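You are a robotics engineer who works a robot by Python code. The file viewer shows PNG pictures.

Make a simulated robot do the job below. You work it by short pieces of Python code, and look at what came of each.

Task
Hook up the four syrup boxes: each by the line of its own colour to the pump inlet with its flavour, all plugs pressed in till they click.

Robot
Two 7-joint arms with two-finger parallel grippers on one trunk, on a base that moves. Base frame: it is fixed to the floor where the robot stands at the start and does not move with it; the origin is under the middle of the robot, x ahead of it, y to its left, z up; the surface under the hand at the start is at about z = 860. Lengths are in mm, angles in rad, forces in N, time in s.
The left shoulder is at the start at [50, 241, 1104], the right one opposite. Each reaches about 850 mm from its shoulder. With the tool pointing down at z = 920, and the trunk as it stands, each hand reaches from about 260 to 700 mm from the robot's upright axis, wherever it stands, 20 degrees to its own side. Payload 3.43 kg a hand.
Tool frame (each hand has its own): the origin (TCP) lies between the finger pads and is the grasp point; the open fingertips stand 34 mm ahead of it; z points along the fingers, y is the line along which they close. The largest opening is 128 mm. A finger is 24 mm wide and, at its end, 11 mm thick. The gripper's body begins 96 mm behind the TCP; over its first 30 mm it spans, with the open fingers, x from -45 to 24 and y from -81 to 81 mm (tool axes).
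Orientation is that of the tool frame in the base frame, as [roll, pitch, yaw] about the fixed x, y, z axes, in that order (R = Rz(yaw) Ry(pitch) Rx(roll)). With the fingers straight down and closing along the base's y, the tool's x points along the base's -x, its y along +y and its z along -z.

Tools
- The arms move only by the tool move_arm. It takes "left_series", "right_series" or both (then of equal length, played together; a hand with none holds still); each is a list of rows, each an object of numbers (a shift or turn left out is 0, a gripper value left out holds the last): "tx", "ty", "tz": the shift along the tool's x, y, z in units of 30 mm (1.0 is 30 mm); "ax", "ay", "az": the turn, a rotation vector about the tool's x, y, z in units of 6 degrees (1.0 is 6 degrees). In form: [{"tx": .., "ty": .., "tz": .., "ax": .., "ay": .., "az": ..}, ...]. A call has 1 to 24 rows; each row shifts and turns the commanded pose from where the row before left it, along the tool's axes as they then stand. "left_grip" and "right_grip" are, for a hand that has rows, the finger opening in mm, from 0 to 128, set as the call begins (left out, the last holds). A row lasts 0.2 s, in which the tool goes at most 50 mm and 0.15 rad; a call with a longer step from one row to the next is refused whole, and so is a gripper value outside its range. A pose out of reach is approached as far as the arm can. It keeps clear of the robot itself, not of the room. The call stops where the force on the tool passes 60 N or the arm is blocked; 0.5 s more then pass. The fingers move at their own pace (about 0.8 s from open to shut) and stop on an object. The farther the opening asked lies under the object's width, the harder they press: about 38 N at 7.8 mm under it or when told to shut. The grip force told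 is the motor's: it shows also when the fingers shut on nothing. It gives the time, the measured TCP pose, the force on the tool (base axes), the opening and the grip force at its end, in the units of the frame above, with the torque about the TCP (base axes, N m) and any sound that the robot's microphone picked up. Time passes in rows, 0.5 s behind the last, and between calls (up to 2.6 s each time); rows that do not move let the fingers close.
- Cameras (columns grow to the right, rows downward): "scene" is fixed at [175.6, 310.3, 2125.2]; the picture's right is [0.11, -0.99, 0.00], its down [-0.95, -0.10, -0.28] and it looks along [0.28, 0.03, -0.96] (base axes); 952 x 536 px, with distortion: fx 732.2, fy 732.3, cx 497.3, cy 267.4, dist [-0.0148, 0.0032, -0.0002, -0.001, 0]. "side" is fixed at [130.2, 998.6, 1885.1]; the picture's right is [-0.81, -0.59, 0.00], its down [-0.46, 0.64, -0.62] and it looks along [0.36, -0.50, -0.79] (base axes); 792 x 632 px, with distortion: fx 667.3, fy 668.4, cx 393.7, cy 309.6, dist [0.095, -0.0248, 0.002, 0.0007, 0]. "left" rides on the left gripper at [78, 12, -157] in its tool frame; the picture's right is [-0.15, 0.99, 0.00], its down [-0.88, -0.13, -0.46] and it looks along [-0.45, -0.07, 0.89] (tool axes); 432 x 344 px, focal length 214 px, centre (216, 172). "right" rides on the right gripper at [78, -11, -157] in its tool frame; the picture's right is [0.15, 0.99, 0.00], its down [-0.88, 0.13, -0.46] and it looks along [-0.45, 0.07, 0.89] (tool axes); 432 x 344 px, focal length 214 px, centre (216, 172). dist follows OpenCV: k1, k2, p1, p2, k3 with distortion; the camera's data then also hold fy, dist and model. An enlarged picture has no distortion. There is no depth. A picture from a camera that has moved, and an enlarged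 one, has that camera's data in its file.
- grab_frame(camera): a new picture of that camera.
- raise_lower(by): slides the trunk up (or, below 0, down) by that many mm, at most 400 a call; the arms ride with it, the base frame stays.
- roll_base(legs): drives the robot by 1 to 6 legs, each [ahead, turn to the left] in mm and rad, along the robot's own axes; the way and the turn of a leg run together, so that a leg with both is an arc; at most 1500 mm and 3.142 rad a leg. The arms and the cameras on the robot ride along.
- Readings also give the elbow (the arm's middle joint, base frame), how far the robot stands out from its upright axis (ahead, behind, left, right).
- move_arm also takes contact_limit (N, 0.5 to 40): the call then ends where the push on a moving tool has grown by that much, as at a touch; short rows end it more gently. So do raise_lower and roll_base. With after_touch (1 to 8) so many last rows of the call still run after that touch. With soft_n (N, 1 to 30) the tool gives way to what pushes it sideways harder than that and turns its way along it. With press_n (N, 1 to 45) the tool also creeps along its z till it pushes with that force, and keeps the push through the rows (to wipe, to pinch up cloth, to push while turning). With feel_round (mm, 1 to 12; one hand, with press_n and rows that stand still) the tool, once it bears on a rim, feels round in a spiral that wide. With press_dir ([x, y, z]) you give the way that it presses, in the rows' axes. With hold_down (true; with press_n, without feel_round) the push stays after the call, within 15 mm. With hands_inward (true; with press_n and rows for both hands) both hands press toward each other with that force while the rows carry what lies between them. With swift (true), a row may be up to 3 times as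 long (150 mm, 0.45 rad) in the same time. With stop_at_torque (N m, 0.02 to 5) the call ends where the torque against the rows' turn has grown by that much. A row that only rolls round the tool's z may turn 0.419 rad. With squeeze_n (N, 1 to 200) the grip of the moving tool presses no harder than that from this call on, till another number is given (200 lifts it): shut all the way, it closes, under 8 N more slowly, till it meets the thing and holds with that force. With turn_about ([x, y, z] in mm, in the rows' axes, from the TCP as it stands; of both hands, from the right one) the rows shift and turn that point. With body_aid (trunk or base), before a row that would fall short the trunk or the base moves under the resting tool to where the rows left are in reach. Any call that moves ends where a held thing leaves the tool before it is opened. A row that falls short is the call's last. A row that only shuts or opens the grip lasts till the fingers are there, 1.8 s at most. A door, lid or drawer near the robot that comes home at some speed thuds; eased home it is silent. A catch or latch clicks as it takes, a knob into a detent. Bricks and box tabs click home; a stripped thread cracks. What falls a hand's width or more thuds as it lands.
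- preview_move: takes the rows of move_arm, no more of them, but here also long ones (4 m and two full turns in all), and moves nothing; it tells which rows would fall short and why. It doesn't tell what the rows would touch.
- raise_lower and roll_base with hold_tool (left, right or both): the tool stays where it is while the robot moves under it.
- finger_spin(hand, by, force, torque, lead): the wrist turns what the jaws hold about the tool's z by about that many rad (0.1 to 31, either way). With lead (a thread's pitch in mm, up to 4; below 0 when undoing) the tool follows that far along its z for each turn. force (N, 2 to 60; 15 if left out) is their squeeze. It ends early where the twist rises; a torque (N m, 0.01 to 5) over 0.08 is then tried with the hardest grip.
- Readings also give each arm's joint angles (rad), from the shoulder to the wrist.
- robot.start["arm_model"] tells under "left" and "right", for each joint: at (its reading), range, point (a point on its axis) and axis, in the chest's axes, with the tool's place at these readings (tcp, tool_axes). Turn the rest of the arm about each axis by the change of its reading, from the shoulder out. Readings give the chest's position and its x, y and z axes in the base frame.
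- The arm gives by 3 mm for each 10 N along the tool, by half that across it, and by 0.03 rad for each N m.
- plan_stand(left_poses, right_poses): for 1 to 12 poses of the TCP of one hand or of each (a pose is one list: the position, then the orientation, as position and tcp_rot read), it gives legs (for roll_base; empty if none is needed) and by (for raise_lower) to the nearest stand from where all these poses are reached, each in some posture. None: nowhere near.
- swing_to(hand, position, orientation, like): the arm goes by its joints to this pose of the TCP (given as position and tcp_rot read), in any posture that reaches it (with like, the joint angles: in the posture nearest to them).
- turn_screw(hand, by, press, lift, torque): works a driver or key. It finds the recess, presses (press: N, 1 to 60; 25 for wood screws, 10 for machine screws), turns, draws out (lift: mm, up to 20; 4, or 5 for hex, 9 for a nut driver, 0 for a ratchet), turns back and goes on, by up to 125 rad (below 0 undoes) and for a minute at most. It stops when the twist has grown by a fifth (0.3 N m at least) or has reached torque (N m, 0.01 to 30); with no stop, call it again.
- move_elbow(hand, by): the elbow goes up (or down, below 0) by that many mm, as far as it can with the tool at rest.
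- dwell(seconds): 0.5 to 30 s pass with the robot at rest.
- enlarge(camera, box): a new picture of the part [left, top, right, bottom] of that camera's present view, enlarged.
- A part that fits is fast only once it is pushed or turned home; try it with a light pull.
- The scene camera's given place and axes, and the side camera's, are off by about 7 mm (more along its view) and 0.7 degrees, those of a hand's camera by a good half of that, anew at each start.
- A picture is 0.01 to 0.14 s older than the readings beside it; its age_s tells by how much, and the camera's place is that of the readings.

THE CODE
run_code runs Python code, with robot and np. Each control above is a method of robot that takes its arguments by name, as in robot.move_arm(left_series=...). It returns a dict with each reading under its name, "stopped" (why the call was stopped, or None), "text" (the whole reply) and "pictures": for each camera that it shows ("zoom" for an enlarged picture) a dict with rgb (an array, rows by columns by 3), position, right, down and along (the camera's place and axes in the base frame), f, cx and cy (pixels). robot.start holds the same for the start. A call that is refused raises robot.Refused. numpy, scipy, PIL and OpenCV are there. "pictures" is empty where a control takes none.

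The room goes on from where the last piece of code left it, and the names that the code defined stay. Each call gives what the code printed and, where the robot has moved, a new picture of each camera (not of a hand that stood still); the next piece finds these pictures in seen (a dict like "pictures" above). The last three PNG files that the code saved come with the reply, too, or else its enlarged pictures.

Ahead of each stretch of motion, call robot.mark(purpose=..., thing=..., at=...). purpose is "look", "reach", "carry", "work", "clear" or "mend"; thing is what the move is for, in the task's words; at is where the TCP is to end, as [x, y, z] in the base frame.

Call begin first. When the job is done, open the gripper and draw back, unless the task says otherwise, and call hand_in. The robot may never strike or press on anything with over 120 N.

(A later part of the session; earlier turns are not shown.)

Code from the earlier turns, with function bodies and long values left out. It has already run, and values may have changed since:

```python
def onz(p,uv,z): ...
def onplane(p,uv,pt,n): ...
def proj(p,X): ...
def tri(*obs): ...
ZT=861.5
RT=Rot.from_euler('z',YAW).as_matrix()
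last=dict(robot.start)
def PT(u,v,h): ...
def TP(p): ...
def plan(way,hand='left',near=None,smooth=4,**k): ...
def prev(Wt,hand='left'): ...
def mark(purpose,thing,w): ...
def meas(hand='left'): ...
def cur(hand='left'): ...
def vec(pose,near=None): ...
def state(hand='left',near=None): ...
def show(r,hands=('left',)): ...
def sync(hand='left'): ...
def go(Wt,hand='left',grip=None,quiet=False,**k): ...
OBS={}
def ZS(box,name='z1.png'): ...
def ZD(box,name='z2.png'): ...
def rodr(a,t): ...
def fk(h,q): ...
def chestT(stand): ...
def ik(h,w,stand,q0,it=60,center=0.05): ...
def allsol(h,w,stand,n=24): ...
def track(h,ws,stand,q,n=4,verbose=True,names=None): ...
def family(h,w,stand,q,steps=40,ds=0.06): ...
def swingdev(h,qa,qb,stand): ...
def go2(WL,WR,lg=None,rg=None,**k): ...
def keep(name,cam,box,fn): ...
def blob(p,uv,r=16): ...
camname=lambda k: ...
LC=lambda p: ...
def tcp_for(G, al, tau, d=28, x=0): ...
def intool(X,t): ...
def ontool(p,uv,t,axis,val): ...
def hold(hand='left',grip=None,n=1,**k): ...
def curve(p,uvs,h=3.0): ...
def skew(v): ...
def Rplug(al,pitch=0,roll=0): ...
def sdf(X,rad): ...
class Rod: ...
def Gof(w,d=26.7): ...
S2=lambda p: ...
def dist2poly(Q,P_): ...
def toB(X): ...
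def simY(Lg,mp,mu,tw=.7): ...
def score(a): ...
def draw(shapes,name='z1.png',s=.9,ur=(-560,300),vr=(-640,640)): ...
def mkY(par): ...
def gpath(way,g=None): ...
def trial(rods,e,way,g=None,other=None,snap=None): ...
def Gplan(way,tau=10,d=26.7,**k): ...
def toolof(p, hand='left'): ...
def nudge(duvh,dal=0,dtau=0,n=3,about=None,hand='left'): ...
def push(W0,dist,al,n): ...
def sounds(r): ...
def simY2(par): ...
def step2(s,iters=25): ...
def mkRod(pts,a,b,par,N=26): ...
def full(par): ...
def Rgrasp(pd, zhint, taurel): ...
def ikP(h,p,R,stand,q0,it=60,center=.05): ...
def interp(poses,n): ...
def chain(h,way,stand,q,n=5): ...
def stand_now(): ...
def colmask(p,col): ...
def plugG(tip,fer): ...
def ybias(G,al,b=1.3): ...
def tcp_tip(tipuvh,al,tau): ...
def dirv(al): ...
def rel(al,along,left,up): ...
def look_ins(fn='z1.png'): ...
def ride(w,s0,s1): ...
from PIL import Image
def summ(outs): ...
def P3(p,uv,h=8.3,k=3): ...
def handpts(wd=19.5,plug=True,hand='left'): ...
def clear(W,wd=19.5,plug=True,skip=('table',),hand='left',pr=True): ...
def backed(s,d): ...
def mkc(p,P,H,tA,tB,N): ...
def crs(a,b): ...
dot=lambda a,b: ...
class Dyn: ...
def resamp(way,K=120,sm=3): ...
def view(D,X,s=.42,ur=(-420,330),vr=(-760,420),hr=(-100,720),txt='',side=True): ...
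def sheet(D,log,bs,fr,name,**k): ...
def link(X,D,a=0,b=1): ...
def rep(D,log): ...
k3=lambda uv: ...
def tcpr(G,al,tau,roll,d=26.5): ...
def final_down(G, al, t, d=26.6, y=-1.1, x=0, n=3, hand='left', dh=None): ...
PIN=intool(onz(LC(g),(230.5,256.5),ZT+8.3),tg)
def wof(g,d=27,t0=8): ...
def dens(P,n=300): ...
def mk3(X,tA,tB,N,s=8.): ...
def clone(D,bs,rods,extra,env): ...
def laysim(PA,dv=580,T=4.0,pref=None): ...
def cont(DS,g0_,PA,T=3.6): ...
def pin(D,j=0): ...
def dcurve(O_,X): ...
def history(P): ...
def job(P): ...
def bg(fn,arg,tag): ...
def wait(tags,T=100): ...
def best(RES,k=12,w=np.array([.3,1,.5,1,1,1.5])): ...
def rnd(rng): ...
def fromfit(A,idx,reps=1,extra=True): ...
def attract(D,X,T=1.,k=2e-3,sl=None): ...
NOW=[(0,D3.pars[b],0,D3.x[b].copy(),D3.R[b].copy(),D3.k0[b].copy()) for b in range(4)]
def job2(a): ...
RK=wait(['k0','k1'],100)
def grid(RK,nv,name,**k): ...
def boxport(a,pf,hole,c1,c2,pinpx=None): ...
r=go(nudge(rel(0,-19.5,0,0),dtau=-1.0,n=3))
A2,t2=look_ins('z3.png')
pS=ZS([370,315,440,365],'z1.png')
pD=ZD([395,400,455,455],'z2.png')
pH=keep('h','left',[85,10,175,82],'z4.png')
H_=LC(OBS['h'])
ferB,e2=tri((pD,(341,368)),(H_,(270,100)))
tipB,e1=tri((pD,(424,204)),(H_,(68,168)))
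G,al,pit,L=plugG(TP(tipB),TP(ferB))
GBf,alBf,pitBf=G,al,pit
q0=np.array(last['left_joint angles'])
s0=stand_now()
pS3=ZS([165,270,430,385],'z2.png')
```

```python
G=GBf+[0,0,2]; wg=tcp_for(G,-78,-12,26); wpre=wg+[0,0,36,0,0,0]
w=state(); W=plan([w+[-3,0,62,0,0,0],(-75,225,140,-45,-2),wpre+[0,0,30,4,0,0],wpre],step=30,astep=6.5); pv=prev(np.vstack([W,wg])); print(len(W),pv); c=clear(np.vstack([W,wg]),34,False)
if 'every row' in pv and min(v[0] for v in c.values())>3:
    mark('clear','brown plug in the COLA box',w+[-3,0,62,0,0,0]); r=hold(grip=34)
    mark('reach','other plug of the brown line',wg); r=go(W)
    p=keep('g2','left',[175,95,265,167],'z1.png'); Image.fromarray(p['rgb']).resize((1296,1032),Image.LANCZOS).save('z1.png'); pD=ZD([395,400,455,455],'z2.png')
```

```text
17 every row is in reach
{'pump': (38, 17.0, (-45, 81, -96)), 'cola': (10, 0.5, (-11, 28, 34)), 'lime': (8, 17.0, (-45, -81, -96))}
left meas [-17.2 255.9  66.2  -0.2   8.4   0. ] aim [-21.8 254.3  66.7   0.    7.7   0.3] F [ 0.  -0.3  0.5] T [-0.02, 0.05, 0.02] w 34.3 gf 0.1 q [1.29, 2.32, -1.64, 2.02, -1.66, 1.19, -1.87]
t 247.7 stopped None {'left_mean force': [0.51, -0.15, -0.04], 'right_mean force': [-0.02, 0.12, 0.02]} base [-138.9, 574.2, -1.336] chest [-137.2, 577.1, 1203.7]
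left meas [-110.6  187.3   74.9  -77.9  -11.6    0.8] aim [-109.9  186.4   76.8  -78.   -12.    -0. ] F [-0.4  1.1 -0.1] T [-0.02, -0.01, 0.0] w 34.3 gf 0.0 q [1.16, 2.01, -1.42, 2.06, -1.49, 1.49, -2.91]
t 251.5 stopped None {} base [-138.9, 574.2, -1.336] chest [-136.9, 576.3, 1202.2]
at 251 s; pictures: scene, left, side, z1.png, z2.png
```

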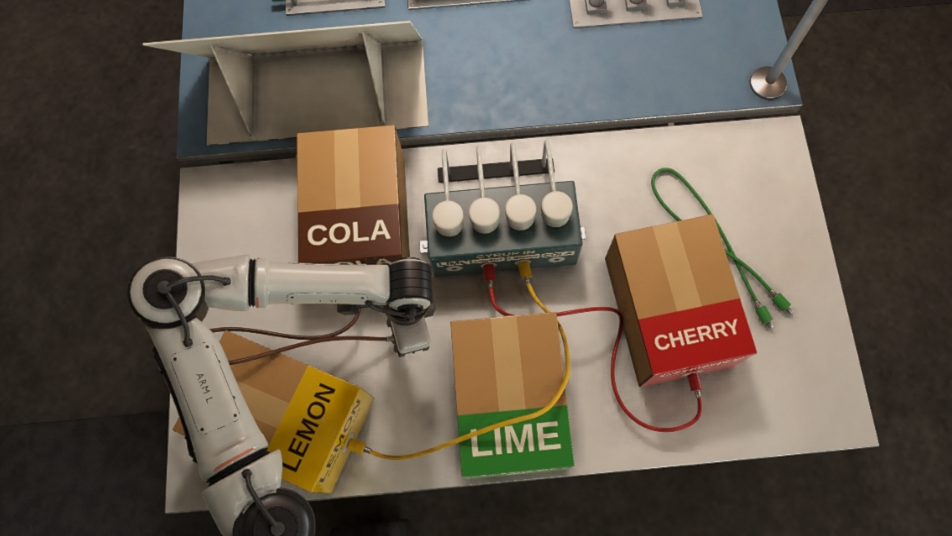

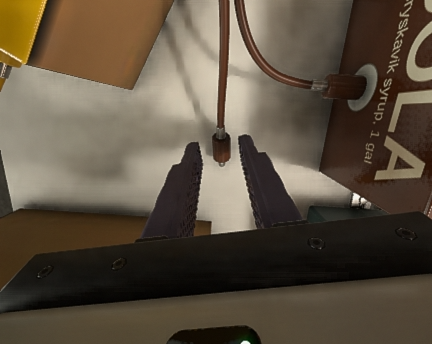

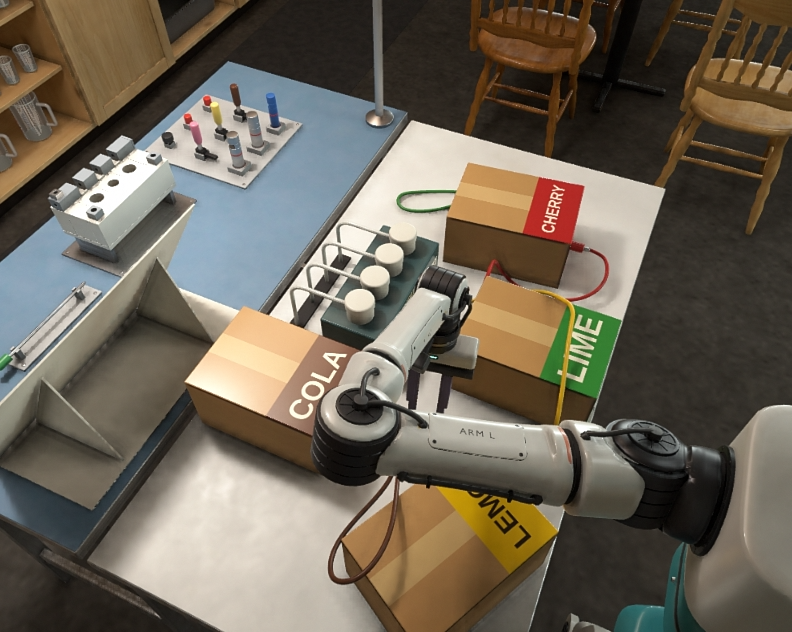

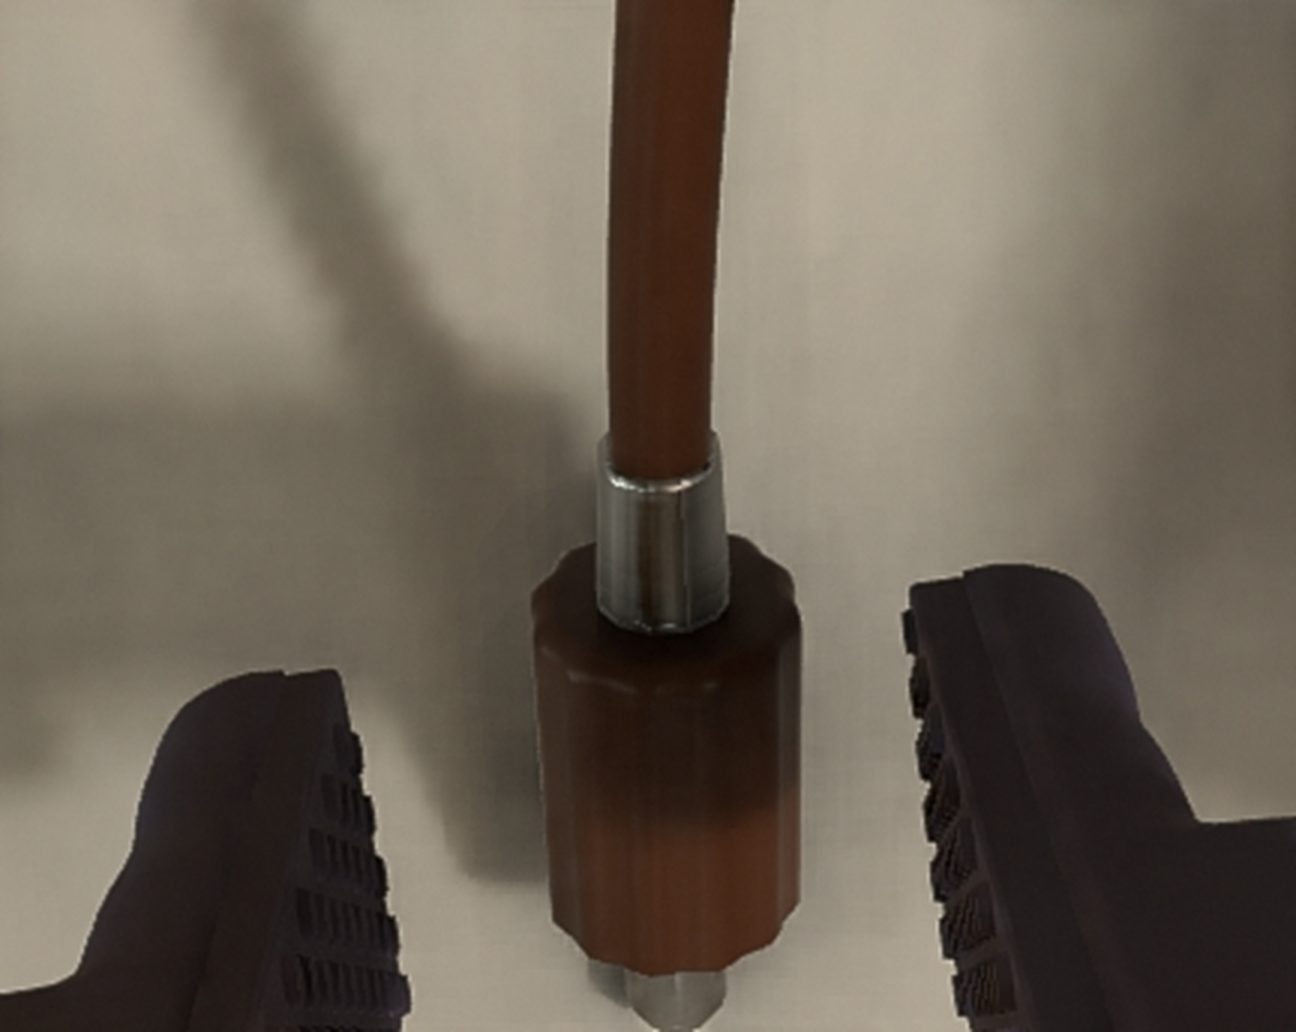

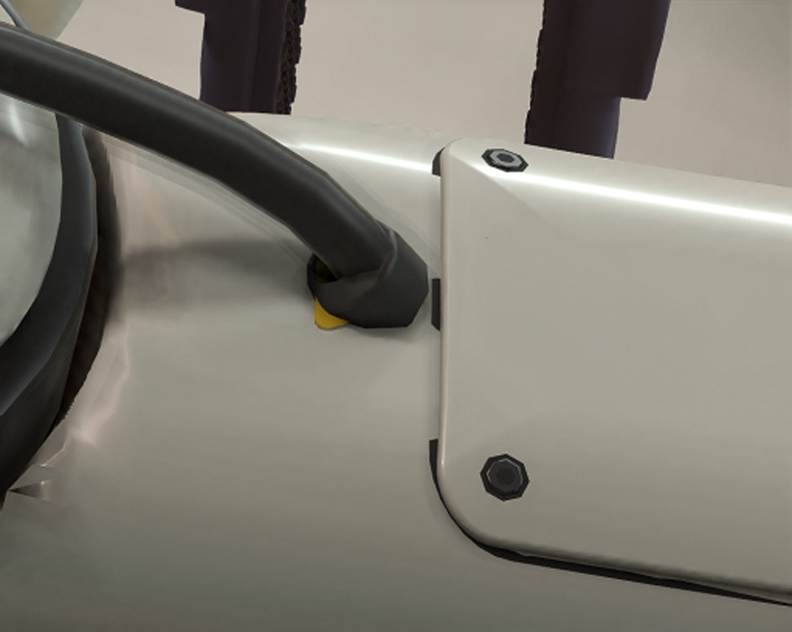

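```python
p=OBS['g2']; t=toolof(p); tip=P3(p,(677,1003),0.8); fer=P3(p,(659,450),28.8); G,al,pit,L=plugG(tip,fer); print(tip,fer,G,al,pit,L,np.round(vec(t),1),intool(PT(*G),t))
W=final_down(G,-80.5,t,26.0,x=-1.2,n=4); pv=prev(W); print(pv); clear(W,34,False,skip=())
if 'every row' in pv:
    r=go(W,contact_limit=7)
    if not r['stopped']: r=hold(grip=0)
    p=keep('g','left',[160,110,280,205],'z1.png'); p2=keep('g3','left',[185,120,263,182],'z2.png'); Image.fromarray(p2['rgb']).resize((1296,1032),Image.LANCZOS).save('z2.png')
```

```text
[-109.1  170.7    0.8] [-113.8  215.8   28.8] [-111.6  194.9   15.9] -84.10511088878114 -31.7115351554361 53.26809957536235 [-111.4  187.    75.2  -78.   -11.6    1.1] [-4.4  0.3 59.7]
shift [  1.1   4.  -33.6  -2.5   0.    0. ]
every row is in reach
{'table': (9, 3.0, (-11, 28, 34)), 'pump': (40, 3.0, (-45, 81, -96)), 'cola': (28, 3.0, (-10, 81, -96)), 'lime': (15, 3.0, (-45, -81, -96))}
left meas [-109.5  190.6   42.8  -80.6  -11.7    0.8] aim [-108.9  190.4   43.2  -80.5  -12.     0. ] F [ 0.2 -0.7  0.1] T [-0.01, 0.02, 0.01] w 34.3 gf 0.0 q [1.12, 1.98, -1.5, 2.05, -1.54, 1.38, -2.94]
t 253.3 stopped None {} base [-138.9, 574.2, -1.336] chest [-136.9, 576.4, 1202.2]
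left meas [-109.4  190.6   42.7  -80.8  -11.6    0.8] aim [-108.9  190.4   43.2  -80.5  -12.     0. ] F [ 0.1 -0.  -0.1] T [0.01, 0.02, -0.04] w 17.3 gf 38.0 q [1.12, 1.98, -1.5, 2.05, -1.54, 1.38, -2.94]
t 254.3 stopped None {'left_mean force': [0.08, 0.05, 0.19], 'right_mean force': [0.08, -0.12, -0.14]} base [-138.9, 574.2, -1.336] chest [-136.9, 576.4, 1202.2]
at 254 s; pictures: scene, left, side, z1.png, z2.png
```

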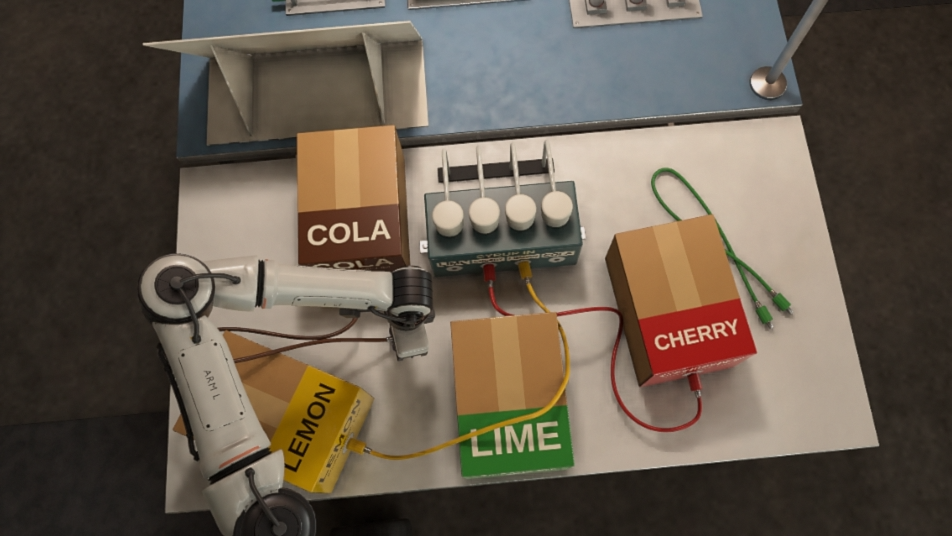

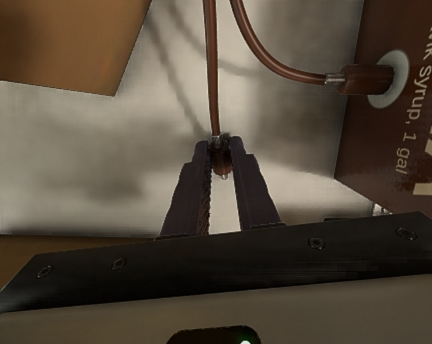

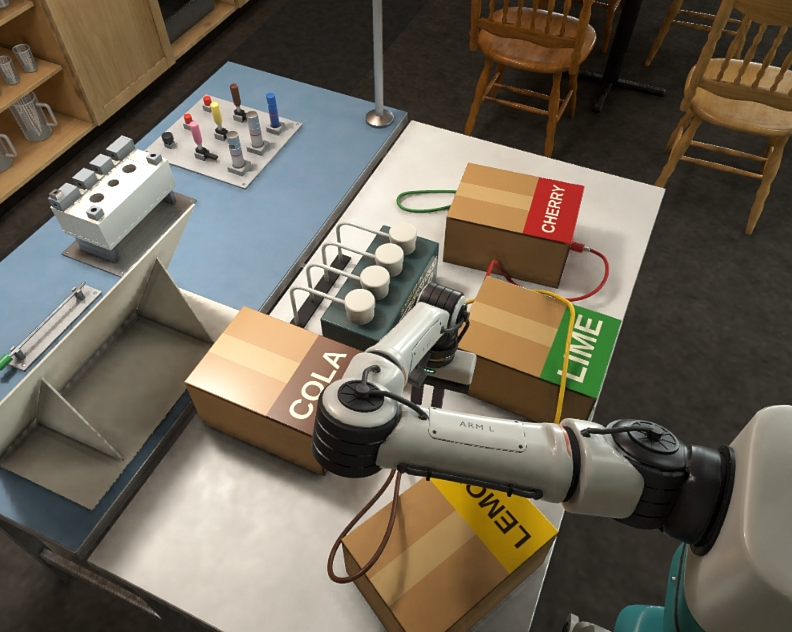

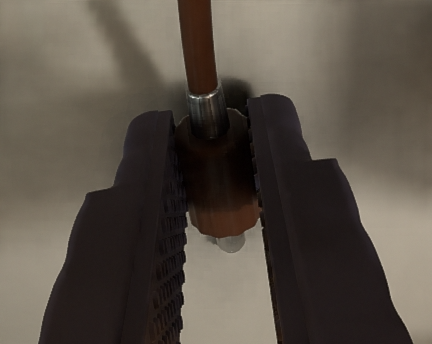

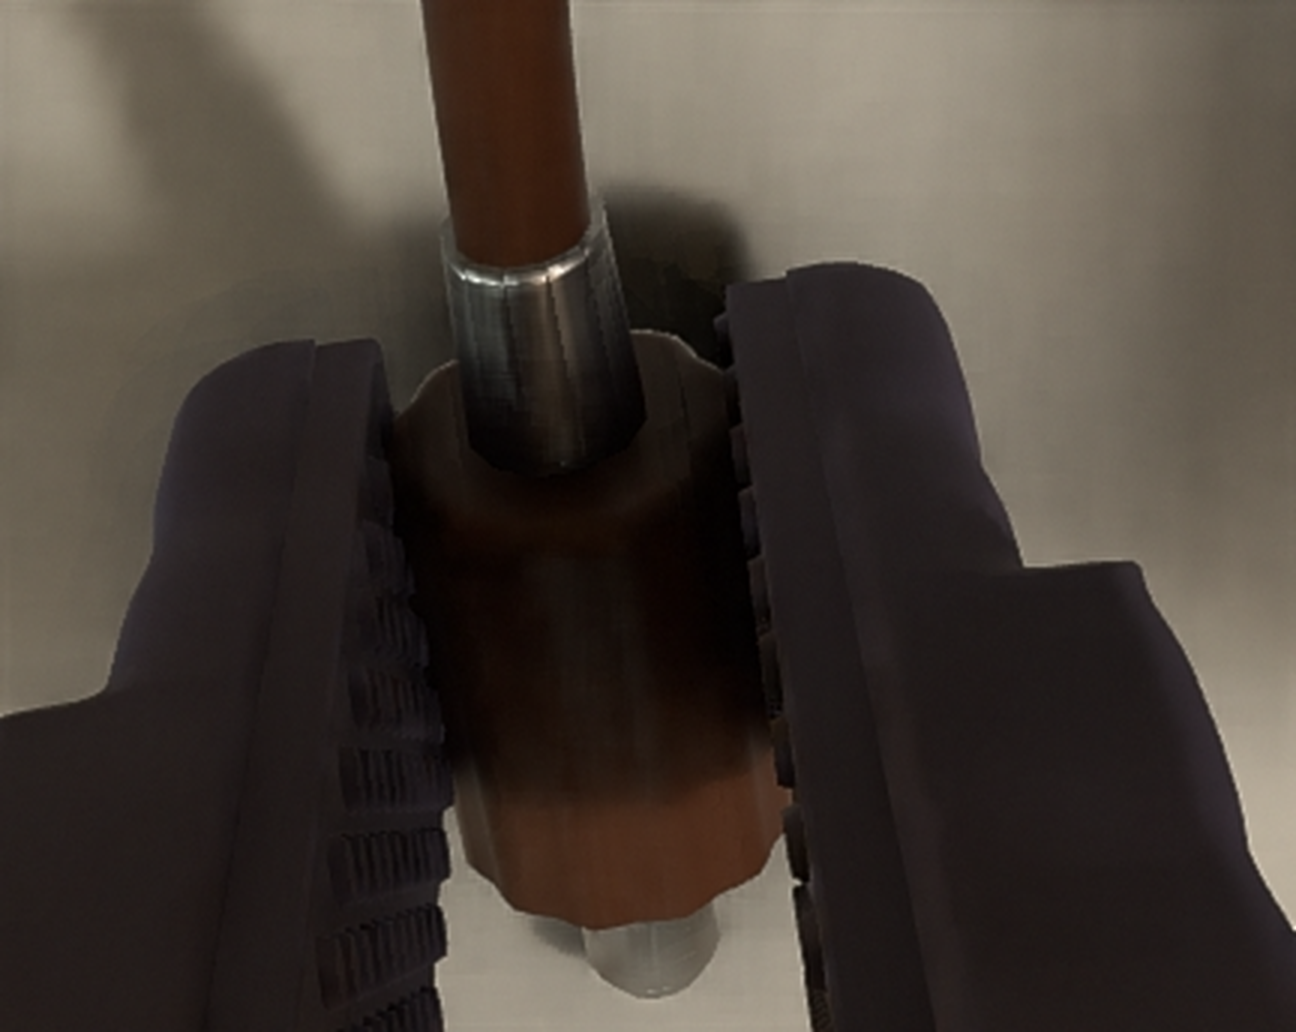

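```python
g=OBS['g3']; tg=toolof(g); PIN=intool(onz(LC(g),k3((652,964)),ZT+1.2),tg); FER=intool(onz(LC(g),k3((522,228)),ZT+29.2),tg); print(PIN,FER,np.linalg.norm(PIN-FER),np.round(vec(tg),1)); tauI=19.5
bp=[((703,165),42),((697,215),43),((670,265),47),((620,295),55),((540,307),68),((440,301),85),((330,282),108),((225,272),133),((140,285),150),((75,315),162),((57,350),167),((80,387),168),((150,400),163),((260,388),152),((390,355),134),((500,322),112),((600,305),90),((700,305),62),((797,308),29)]
XN=mk3([TP(onz(pS3,uv,ZT+h)) for uv,h in bp],(14,254,42),(-109,171,1),34,s=30.)
Xs=np.concatenate([r_[0] for r_ in RK]); Rs=np.concatenate([r_[1] for r_ in RK]); Ks=np.concatenate([r_[2] for r_ in RK]); m=37
A0=[(0,NOW[b][1],0,Xs[b,:m],Rs[b,:m-1],Ks[b,:m-2]) for b in range(3)]
D4=fromfit(A0,range(3),extra=False); D4.run(.3,{0:[resamp([(-42,253,43,0,0),(-14,254,42,0,0)])]*3}); attract(D4,XN,1.2); print([round(dcurve(XN,x)) for x in D4.x]); jB=D4.pB[0]; pin(D4,jB); D4.run(.6); print([round(dcurve(XN,x)) for x in D4.x],np.round(D4.pose(jB)))
NOW2=[(0,D4.pars[b],0,D4.x[b].copy(),D4.R[b].copy(),D4.k0[b].copy()) for b in range(3)]
def job3(a):
    A,PA,T=a; nv=len(A); D=fromfit(A,range(nv),len(PA)); j=D.pB[0]; g0_=D.pose(j); log=[]; D.run(T,{j:[resamp([tuple(g0_[b])]+PA[b//nv]) for b in range(D.B)]},log,every=.2); D.run(.5,log=log); return D.x,D.R,D.k0,np.c_[D.F[:,j:j+2].sum(1)*10,D.x[:,27]],log
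endI=[(-47,-91,95,0,0),(-43,-91,44,0,0)]
PK=[[(-105,175,120,-70,-10),(-80,40,170,-55,0),(-55,-80,150,-15,0)]+endI,[(-115,175,130,-70,-10),(-190,40,220,-45,0),(-130,-95,200,-10,0)]+endI,
    [(-115,175,150,-60,-10),(-110,40,260,-10,-10),(-60,-90,200,10,-10)]+endI,[(-105,175,110,-75,-10),(-65,40,130,-75,0),(-55,-90,110,-55,0),(-48,-91,70,-15,0),endI[1]]]
for i in range(2): bg(job3,(NOW2,PK[2*i:2*i+2],3.2),f'n{i}')
RN=wait(['n0','n1'],80)
```

```text
[-29.1  -0.7  34.6] [22.7 -0.7 16.8] 54.750620450599165 [-110.3  190.9   41.   -80.7  -11.7    1. ]
len 687
[6, 22, 25]
[15, 52, 57] [[-110.  187.   15.  -86.  -31.]
 [-116.  176.   12.  -88.  -19.]
 [-113.  177.   12.  -82.  -20.]]
done
at 254 s; pictures: none, as the robot has not moved
```

```python
RN=wait(['n0','n1'],80); grid(RN,3,'m1.png',s=.5,ur=(-420,150),vr=(-250,600))
```

```text
done
0 [[0, 0, 12, -167, -42, 163], [1, 2, 4, -104, 70, 44], [2, 3, 3, -104, 70, 48]]
1 [[0, 0, 12, -167, -42, 163], [0, 1, 1, -113, 43, 130], [0, 3, 1, -106, 50, 122]]
2 [[1, -1, 8, -176, -47, 156], [0, 1, 1, -118, 40, 133], [-1, 7, 4, -107, 52, 123]]
3 [[8, 0, 0, -113, 30, 128], [2, 2, 4, -98, 70, 46], [2, 1, 3, -111, 64, 44]]
at 254 s; pictures: m1.png
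```

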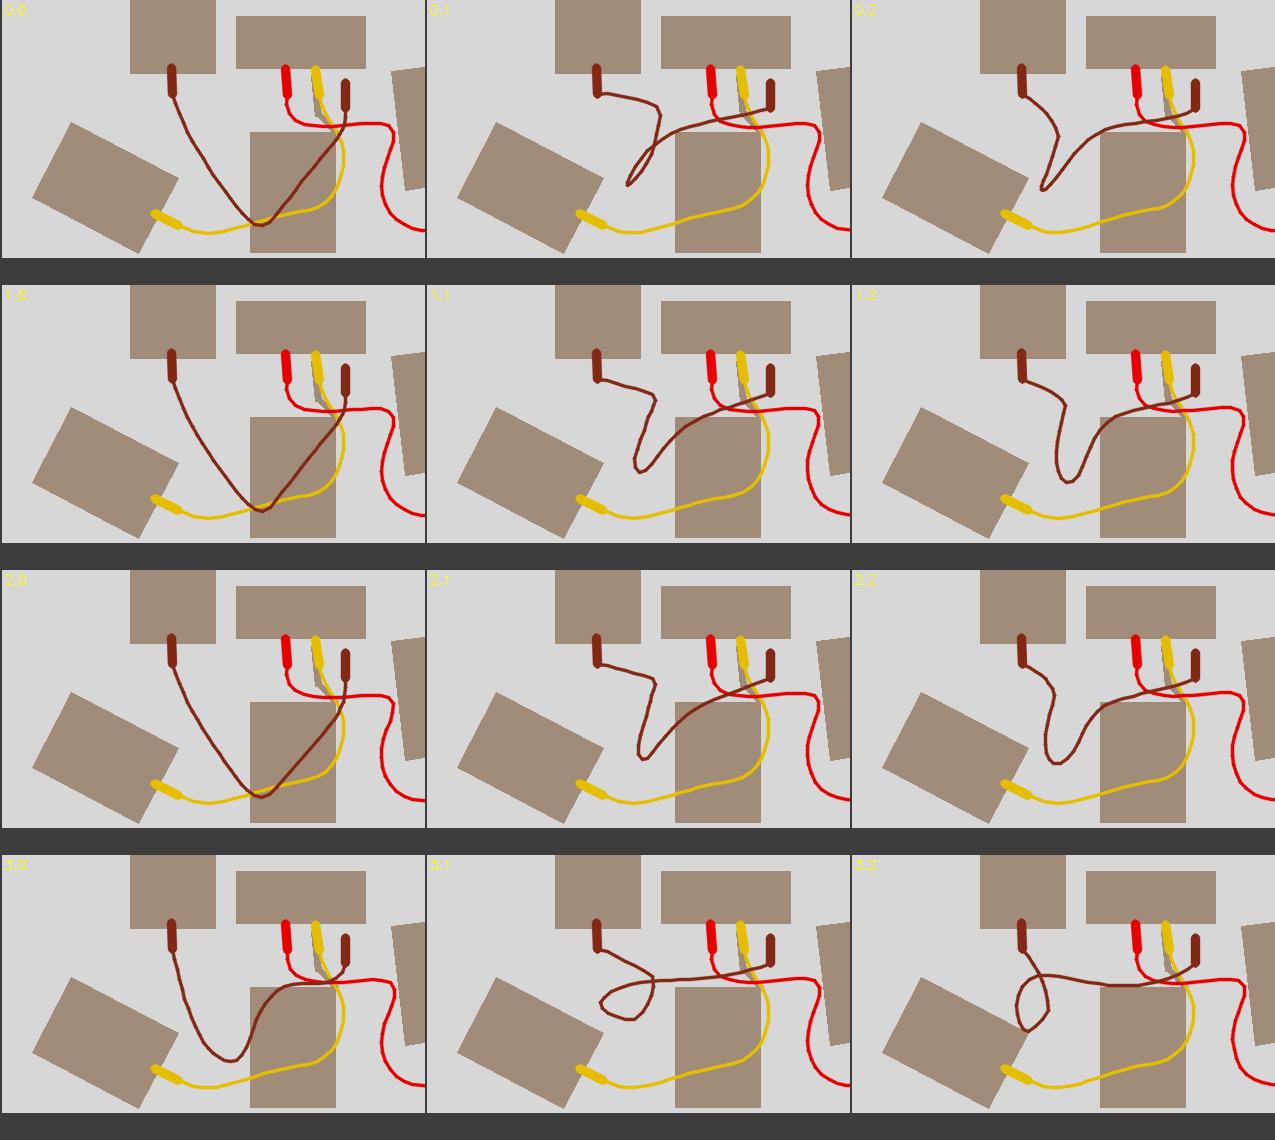

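```python
wof2=lambda g:wof(g,25.5,tauI)
pre=tcp_tip((-14,-91.5,44.3),0,tauI)
W=plan([wof2(g) for g in[(-112,180,130,-68,-18),(-135,40,215,-38,-4),(-85,-92,185,-6,0),(-48,-91.5,100,0,0)]]+[pre],step=32,astep=6.5); pv=prev(W); print(len(W),pv); c=clear(W)
if 'every row' in pv and min(v[0] for v in c.values())>4:
    mark('carry','brown line plug to the COLA inlet',tcp_tip((9,-91.5,44),0,tauI)); r=go(W)
    p=keep('a','left',[180,130,270,202],'z1.png'); Image.fromarray(p['rgb']).resize((1296,1032),Image.LANCZOS).save('z1.png')
    pS=ZS([525,235,595,290],'z2.png'); pD=ZD([405,260,465,320],'z3.png')
```

```text
20 every row is in reach
{'pump': (26, 19.0, (-32, 0, 33)), 'cola': (31, 0.0, (-10, 81, -96)), 'cherry': (32, 19.0, (24, -81, -96)), 'lime': (16, 0.0, (-45, -81, -96)), 'y1': (27, 19.0, (13, 27, -10)), 'y2': (13, 19.0, (16, 31, -40))}
left meas [-54.1 -90.4  70.1  -0.2  19.8  -0.5] aim [-52.9 -90.7  67.2  -0.   19.5  -0. ] F [-0.5 -0.3  4.4] T [0.0, 0.2, 0.02] w 17.3 gf 37.7 q [0.99, 1.18, -0.95, 1.41, -2.13, 1.65, -1.48]
t 258.7 stopped None {} base [-138.9, 574.2, -1.336] chest [-136.4, 577.7, 1205.7]
at 259 s; pictures: scene, left, side, z1.png, z2.png, z3.png
```

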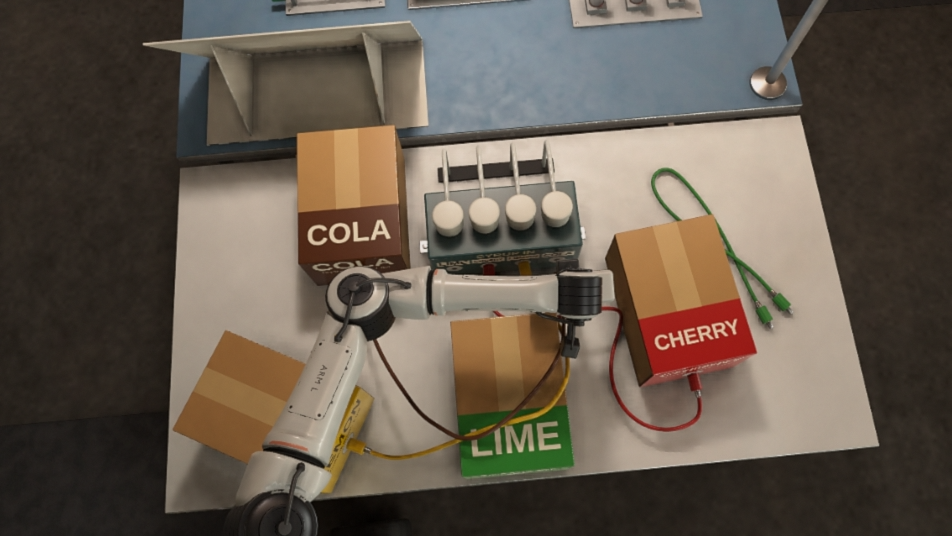

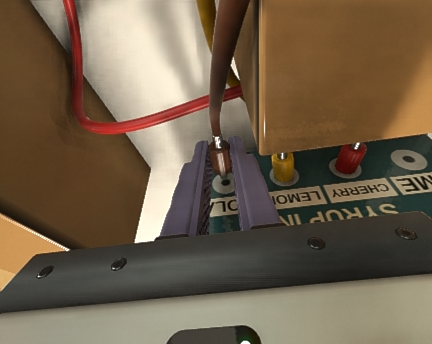

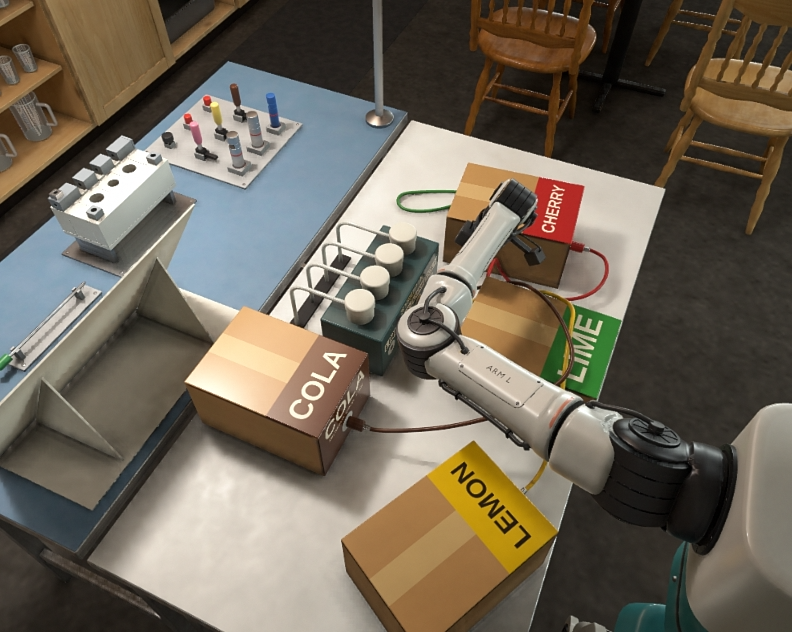

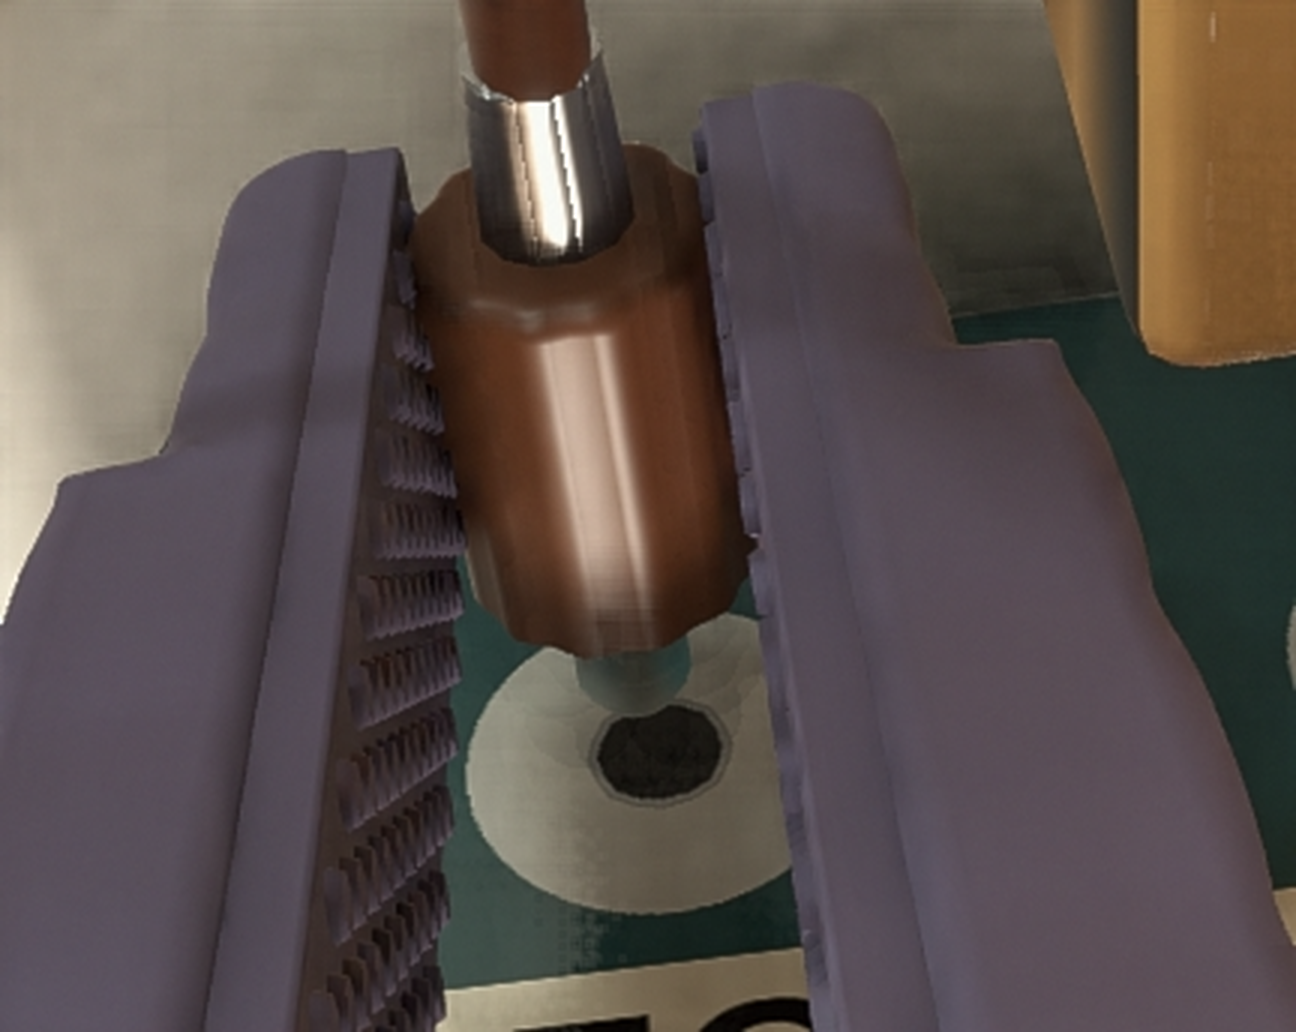

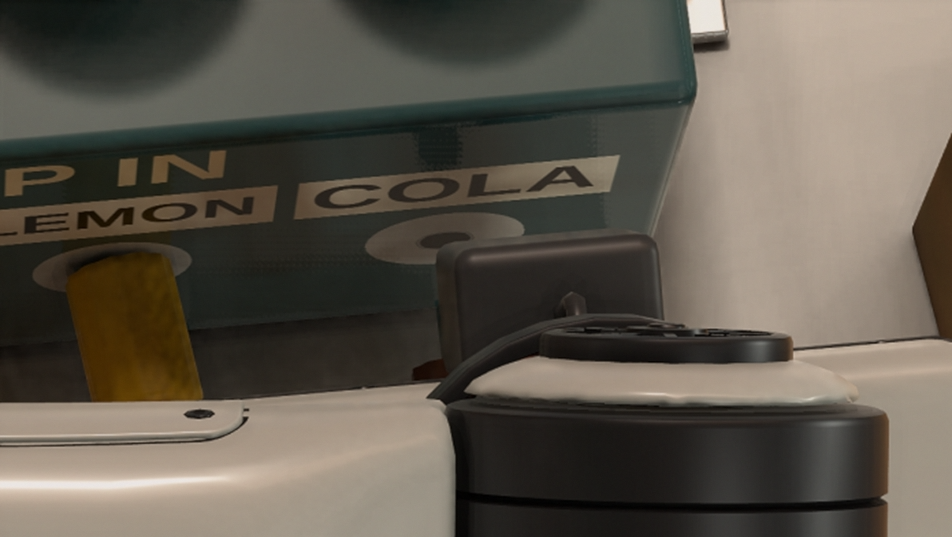

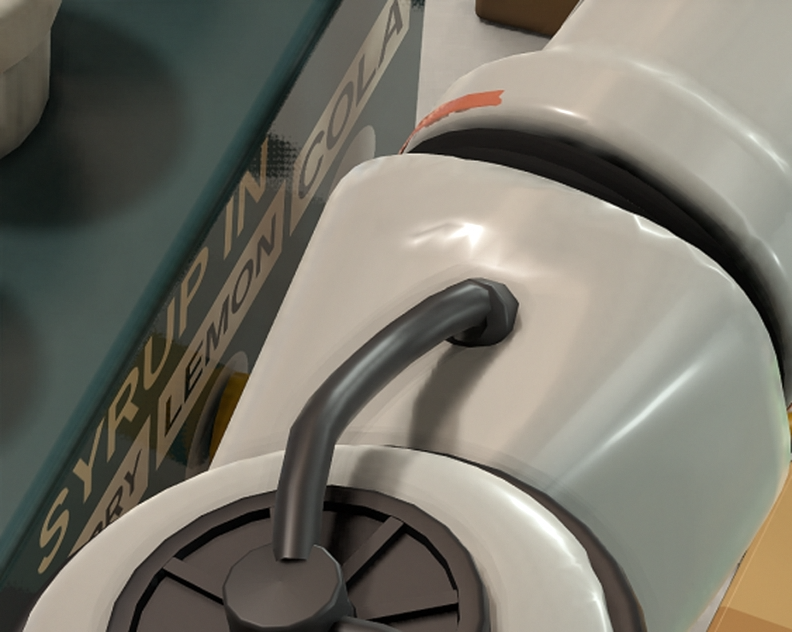

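```python
a=OBS['a']; ta=toolof(a); A_=LC(a); Pn=TP(ta[0]+ta[1]@PIN); print('tool',np.round(vec(ta),1),'pin',Pn,proj(A_,ta[0]+ta[1]@PIN)*3+1)
e1=P3(a,(955,318),-1.5); e2=P3(a,(1112,296),-1.5); print('edge',e1,e2)
hole=k3((660,752))
for u0 in(-5,-3,-1): 
    H=TP(onplane(A_,hole,PT(u0,0,0),RT[:,0])); E=np.array([TP(onplane(A_,k3(e),PT(u0,0,0),RT[:,0])) for e in[(466,775),(490,850),(560,897),(650,914),(740,897),(500,680)]])
    print(u0,H,H-Pn,'R',np.linalg.norm(E-H,axis=1).round(2))
pf=keep('f','left',[200,130,432,215],'z1.png'); Image.fromarray(pf['rgb']).resize((pf['rgb'].shape[1]*3,pf['rgb'].shape[0]*3),Image.LANCZOS).save('z1.png')
```

```text
tool [-54.1 -92.1  69.7  -0.1  20.   -0.3] pin [-15.  -93.   47.1] [[637.2 687.7]]
edge [ -0.5 -64.8  -1.5] [ -0.5 -51.8  -1.5]
-5 [ -5.  -92.4  44.8] [10.   0.6 -2.3] R [14.3 14.6 14.4 14.5 14.6 14.5]
-3 [ -3.  -92.5  43.1] [12.   0.5 -3.9] R [14.4 14.7 14.5 14.7 14.8 14.6]
-1 [ -1.  -92.6  41.5] [14.   0.4 -5.6] R [14.6 14.9 14.7 14.8 14.9 14.8]
at 259 s; pictures: z1.png
```

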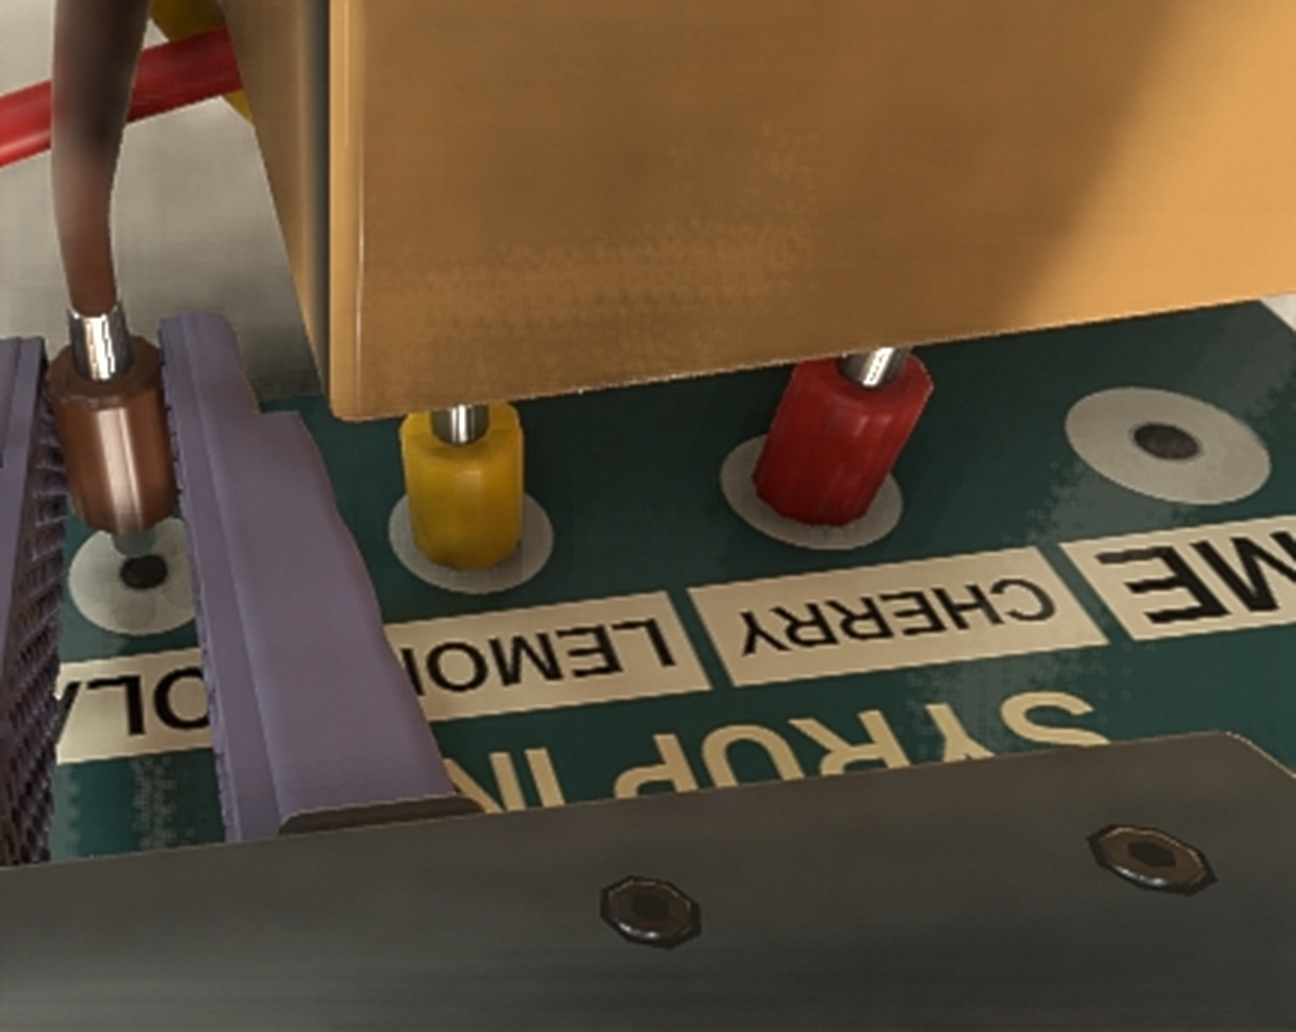

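```python
F_=LC(pf); tf=toolof(pf); Pn=TP(tf[0]+tf[1]@PIN); b1,_=blob(pf,k3((143,572)),12); b2,_=blob(pf,k3((1166,441)),16); print(b1,b2,np.round(vec(tf),1))
for u0 in(-6,-4,-2,0):
    H1=TP(onplane(F_,k3((143.5,572)),PT(u0,0,0),RT[:,0])); H2=TP(onplane(F_,b2,PT(u0,0,0),RT[:,0])); print(u0,H1,H2,round(np.linalg.norm(H1-H2),1),H1-Pn)
S2_=ZS([430,245,590,285],'z1.png')
```

```text
(np.float64(47.40952380952381), np.float64(187.9857142857143)) (np.float64(387.9950980392157), np.float64(146.64215686274508)) [-54.1 -92.1  69.7  -0.1  20.   -0.3]
-6 [ -6.  -92.6  45.5] [-6.  86.2 45. ] 178.8 [ 9.   0.4 -1.5]
-4 [ -4.  -92.7  43.9] [-4.  88.2 43.3] 180.9 [11.   0.3 -3.2]
-2 [ -2.  -92.8  42.2] [-2.  90.2 41.7] 183.0 [13.   0.2 -4.9]
0 [  0.  -92.9  40.5] [ 0.  92.2 40. ] 185.1 [15.   0.1 -6.5]
at 259 s; pictures: z1.png
```

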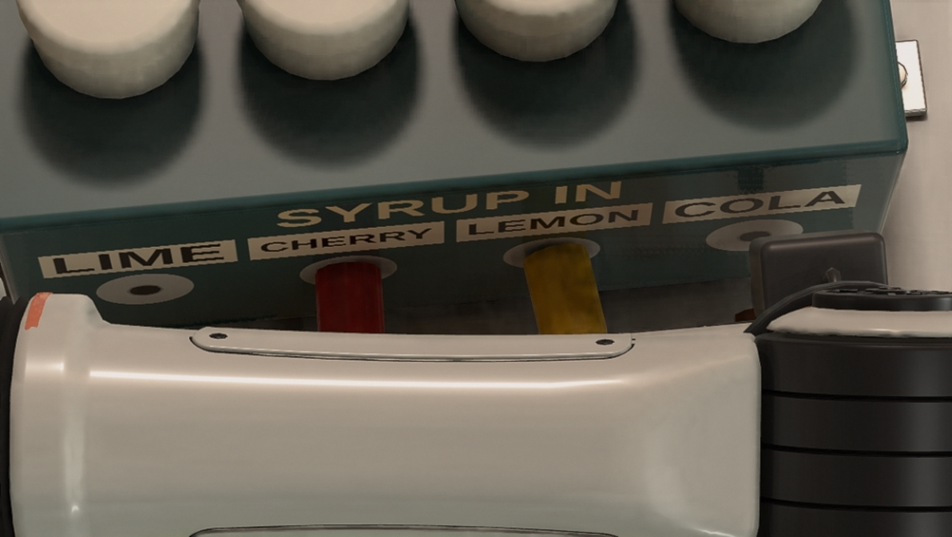

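```python
mark('work','brown plug into the COLA inlet',tcp_tip((8,-92,44),0,tauI))
W=push(nudge((5,0.3,-1.5),n=2),17,0,6)
r=go(W,contact_limit=10); print(sounds(r))
A2,t2=look_ins(); print(TP(t2[0]+t2[1]@PIN))
```

```text
left meas [-34.7 -90.1  67.4  -0.5  19.4  -0.3] aim [-30.9 -90.5  65.7  -0.   19.5  -0. ] F [-4.7 -0.9 -0.9] T [0.03, 0.36, -0.03] w 17.3 gf 37.9 q [1.0, 1.19, -0.94, 1.34, -2.13, 1.61, -1.54]
t 260.6 stopped None {} base [-139.0, 574.2, -1.336] chest [-136.4, 577.3, 1205.7]
[]
[  3.9 -91.6  44. ]
at 261 s; pictures: scene, left, side, z1.png
```

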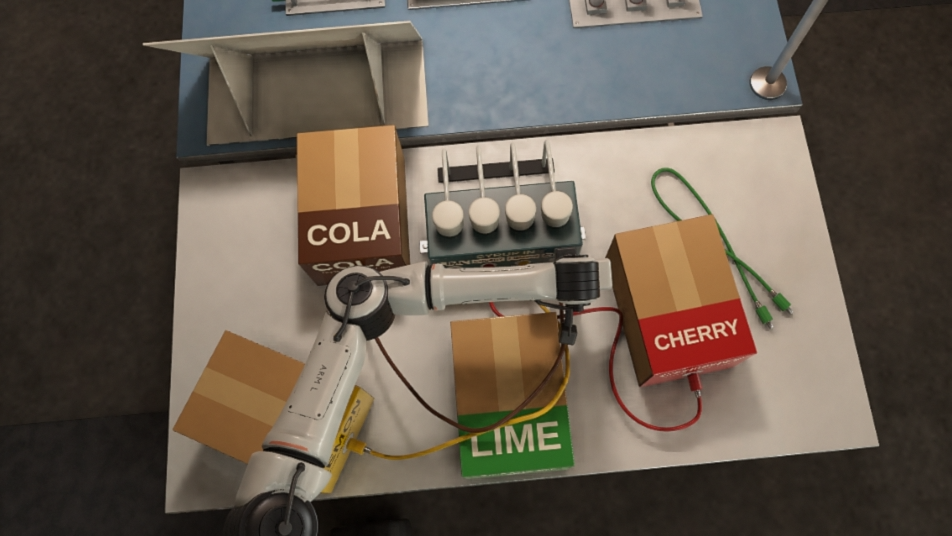

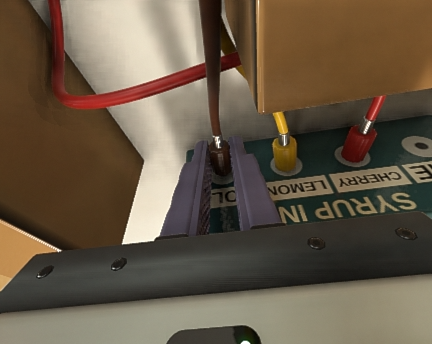

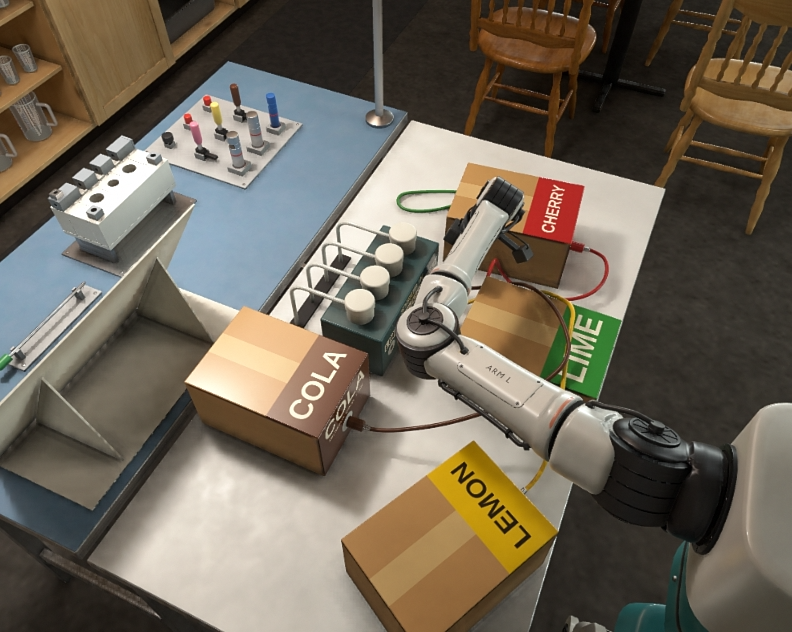

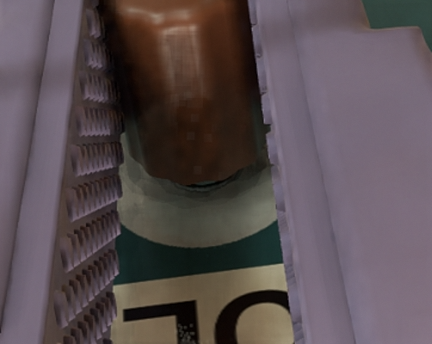

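```python
r=go(nudge((12.5,0,-0.3),dtau=0.8,n=1)); print(sounds(r))
A2,t2=look_ins(); print(TP(t2[0]+t2[1]@PIN))
```

```text
left meas [-27.6 -91.   66.7  -0.4  19.3  -0.1] aim [-18.8 -90.5  64.9  -0.   20.3  -0. ] F [-14.2   1.7   0.2] T [0.07, 0.54, 0.07] w 17.3 gf 37.6 q [1.0, 1.19, -0.94, 1.32, -2.13, 1.61, -1.56]
t 261.2 stopped None {'heard': 'snap'} base [-139.1, 574.2, -1.336] chest [-138.3, 576.2, 1206.4]
['heard: snap']
[ 11.4 -93.4  43.3]
at 261 s; pictures: scene, left, side, z1.png
```

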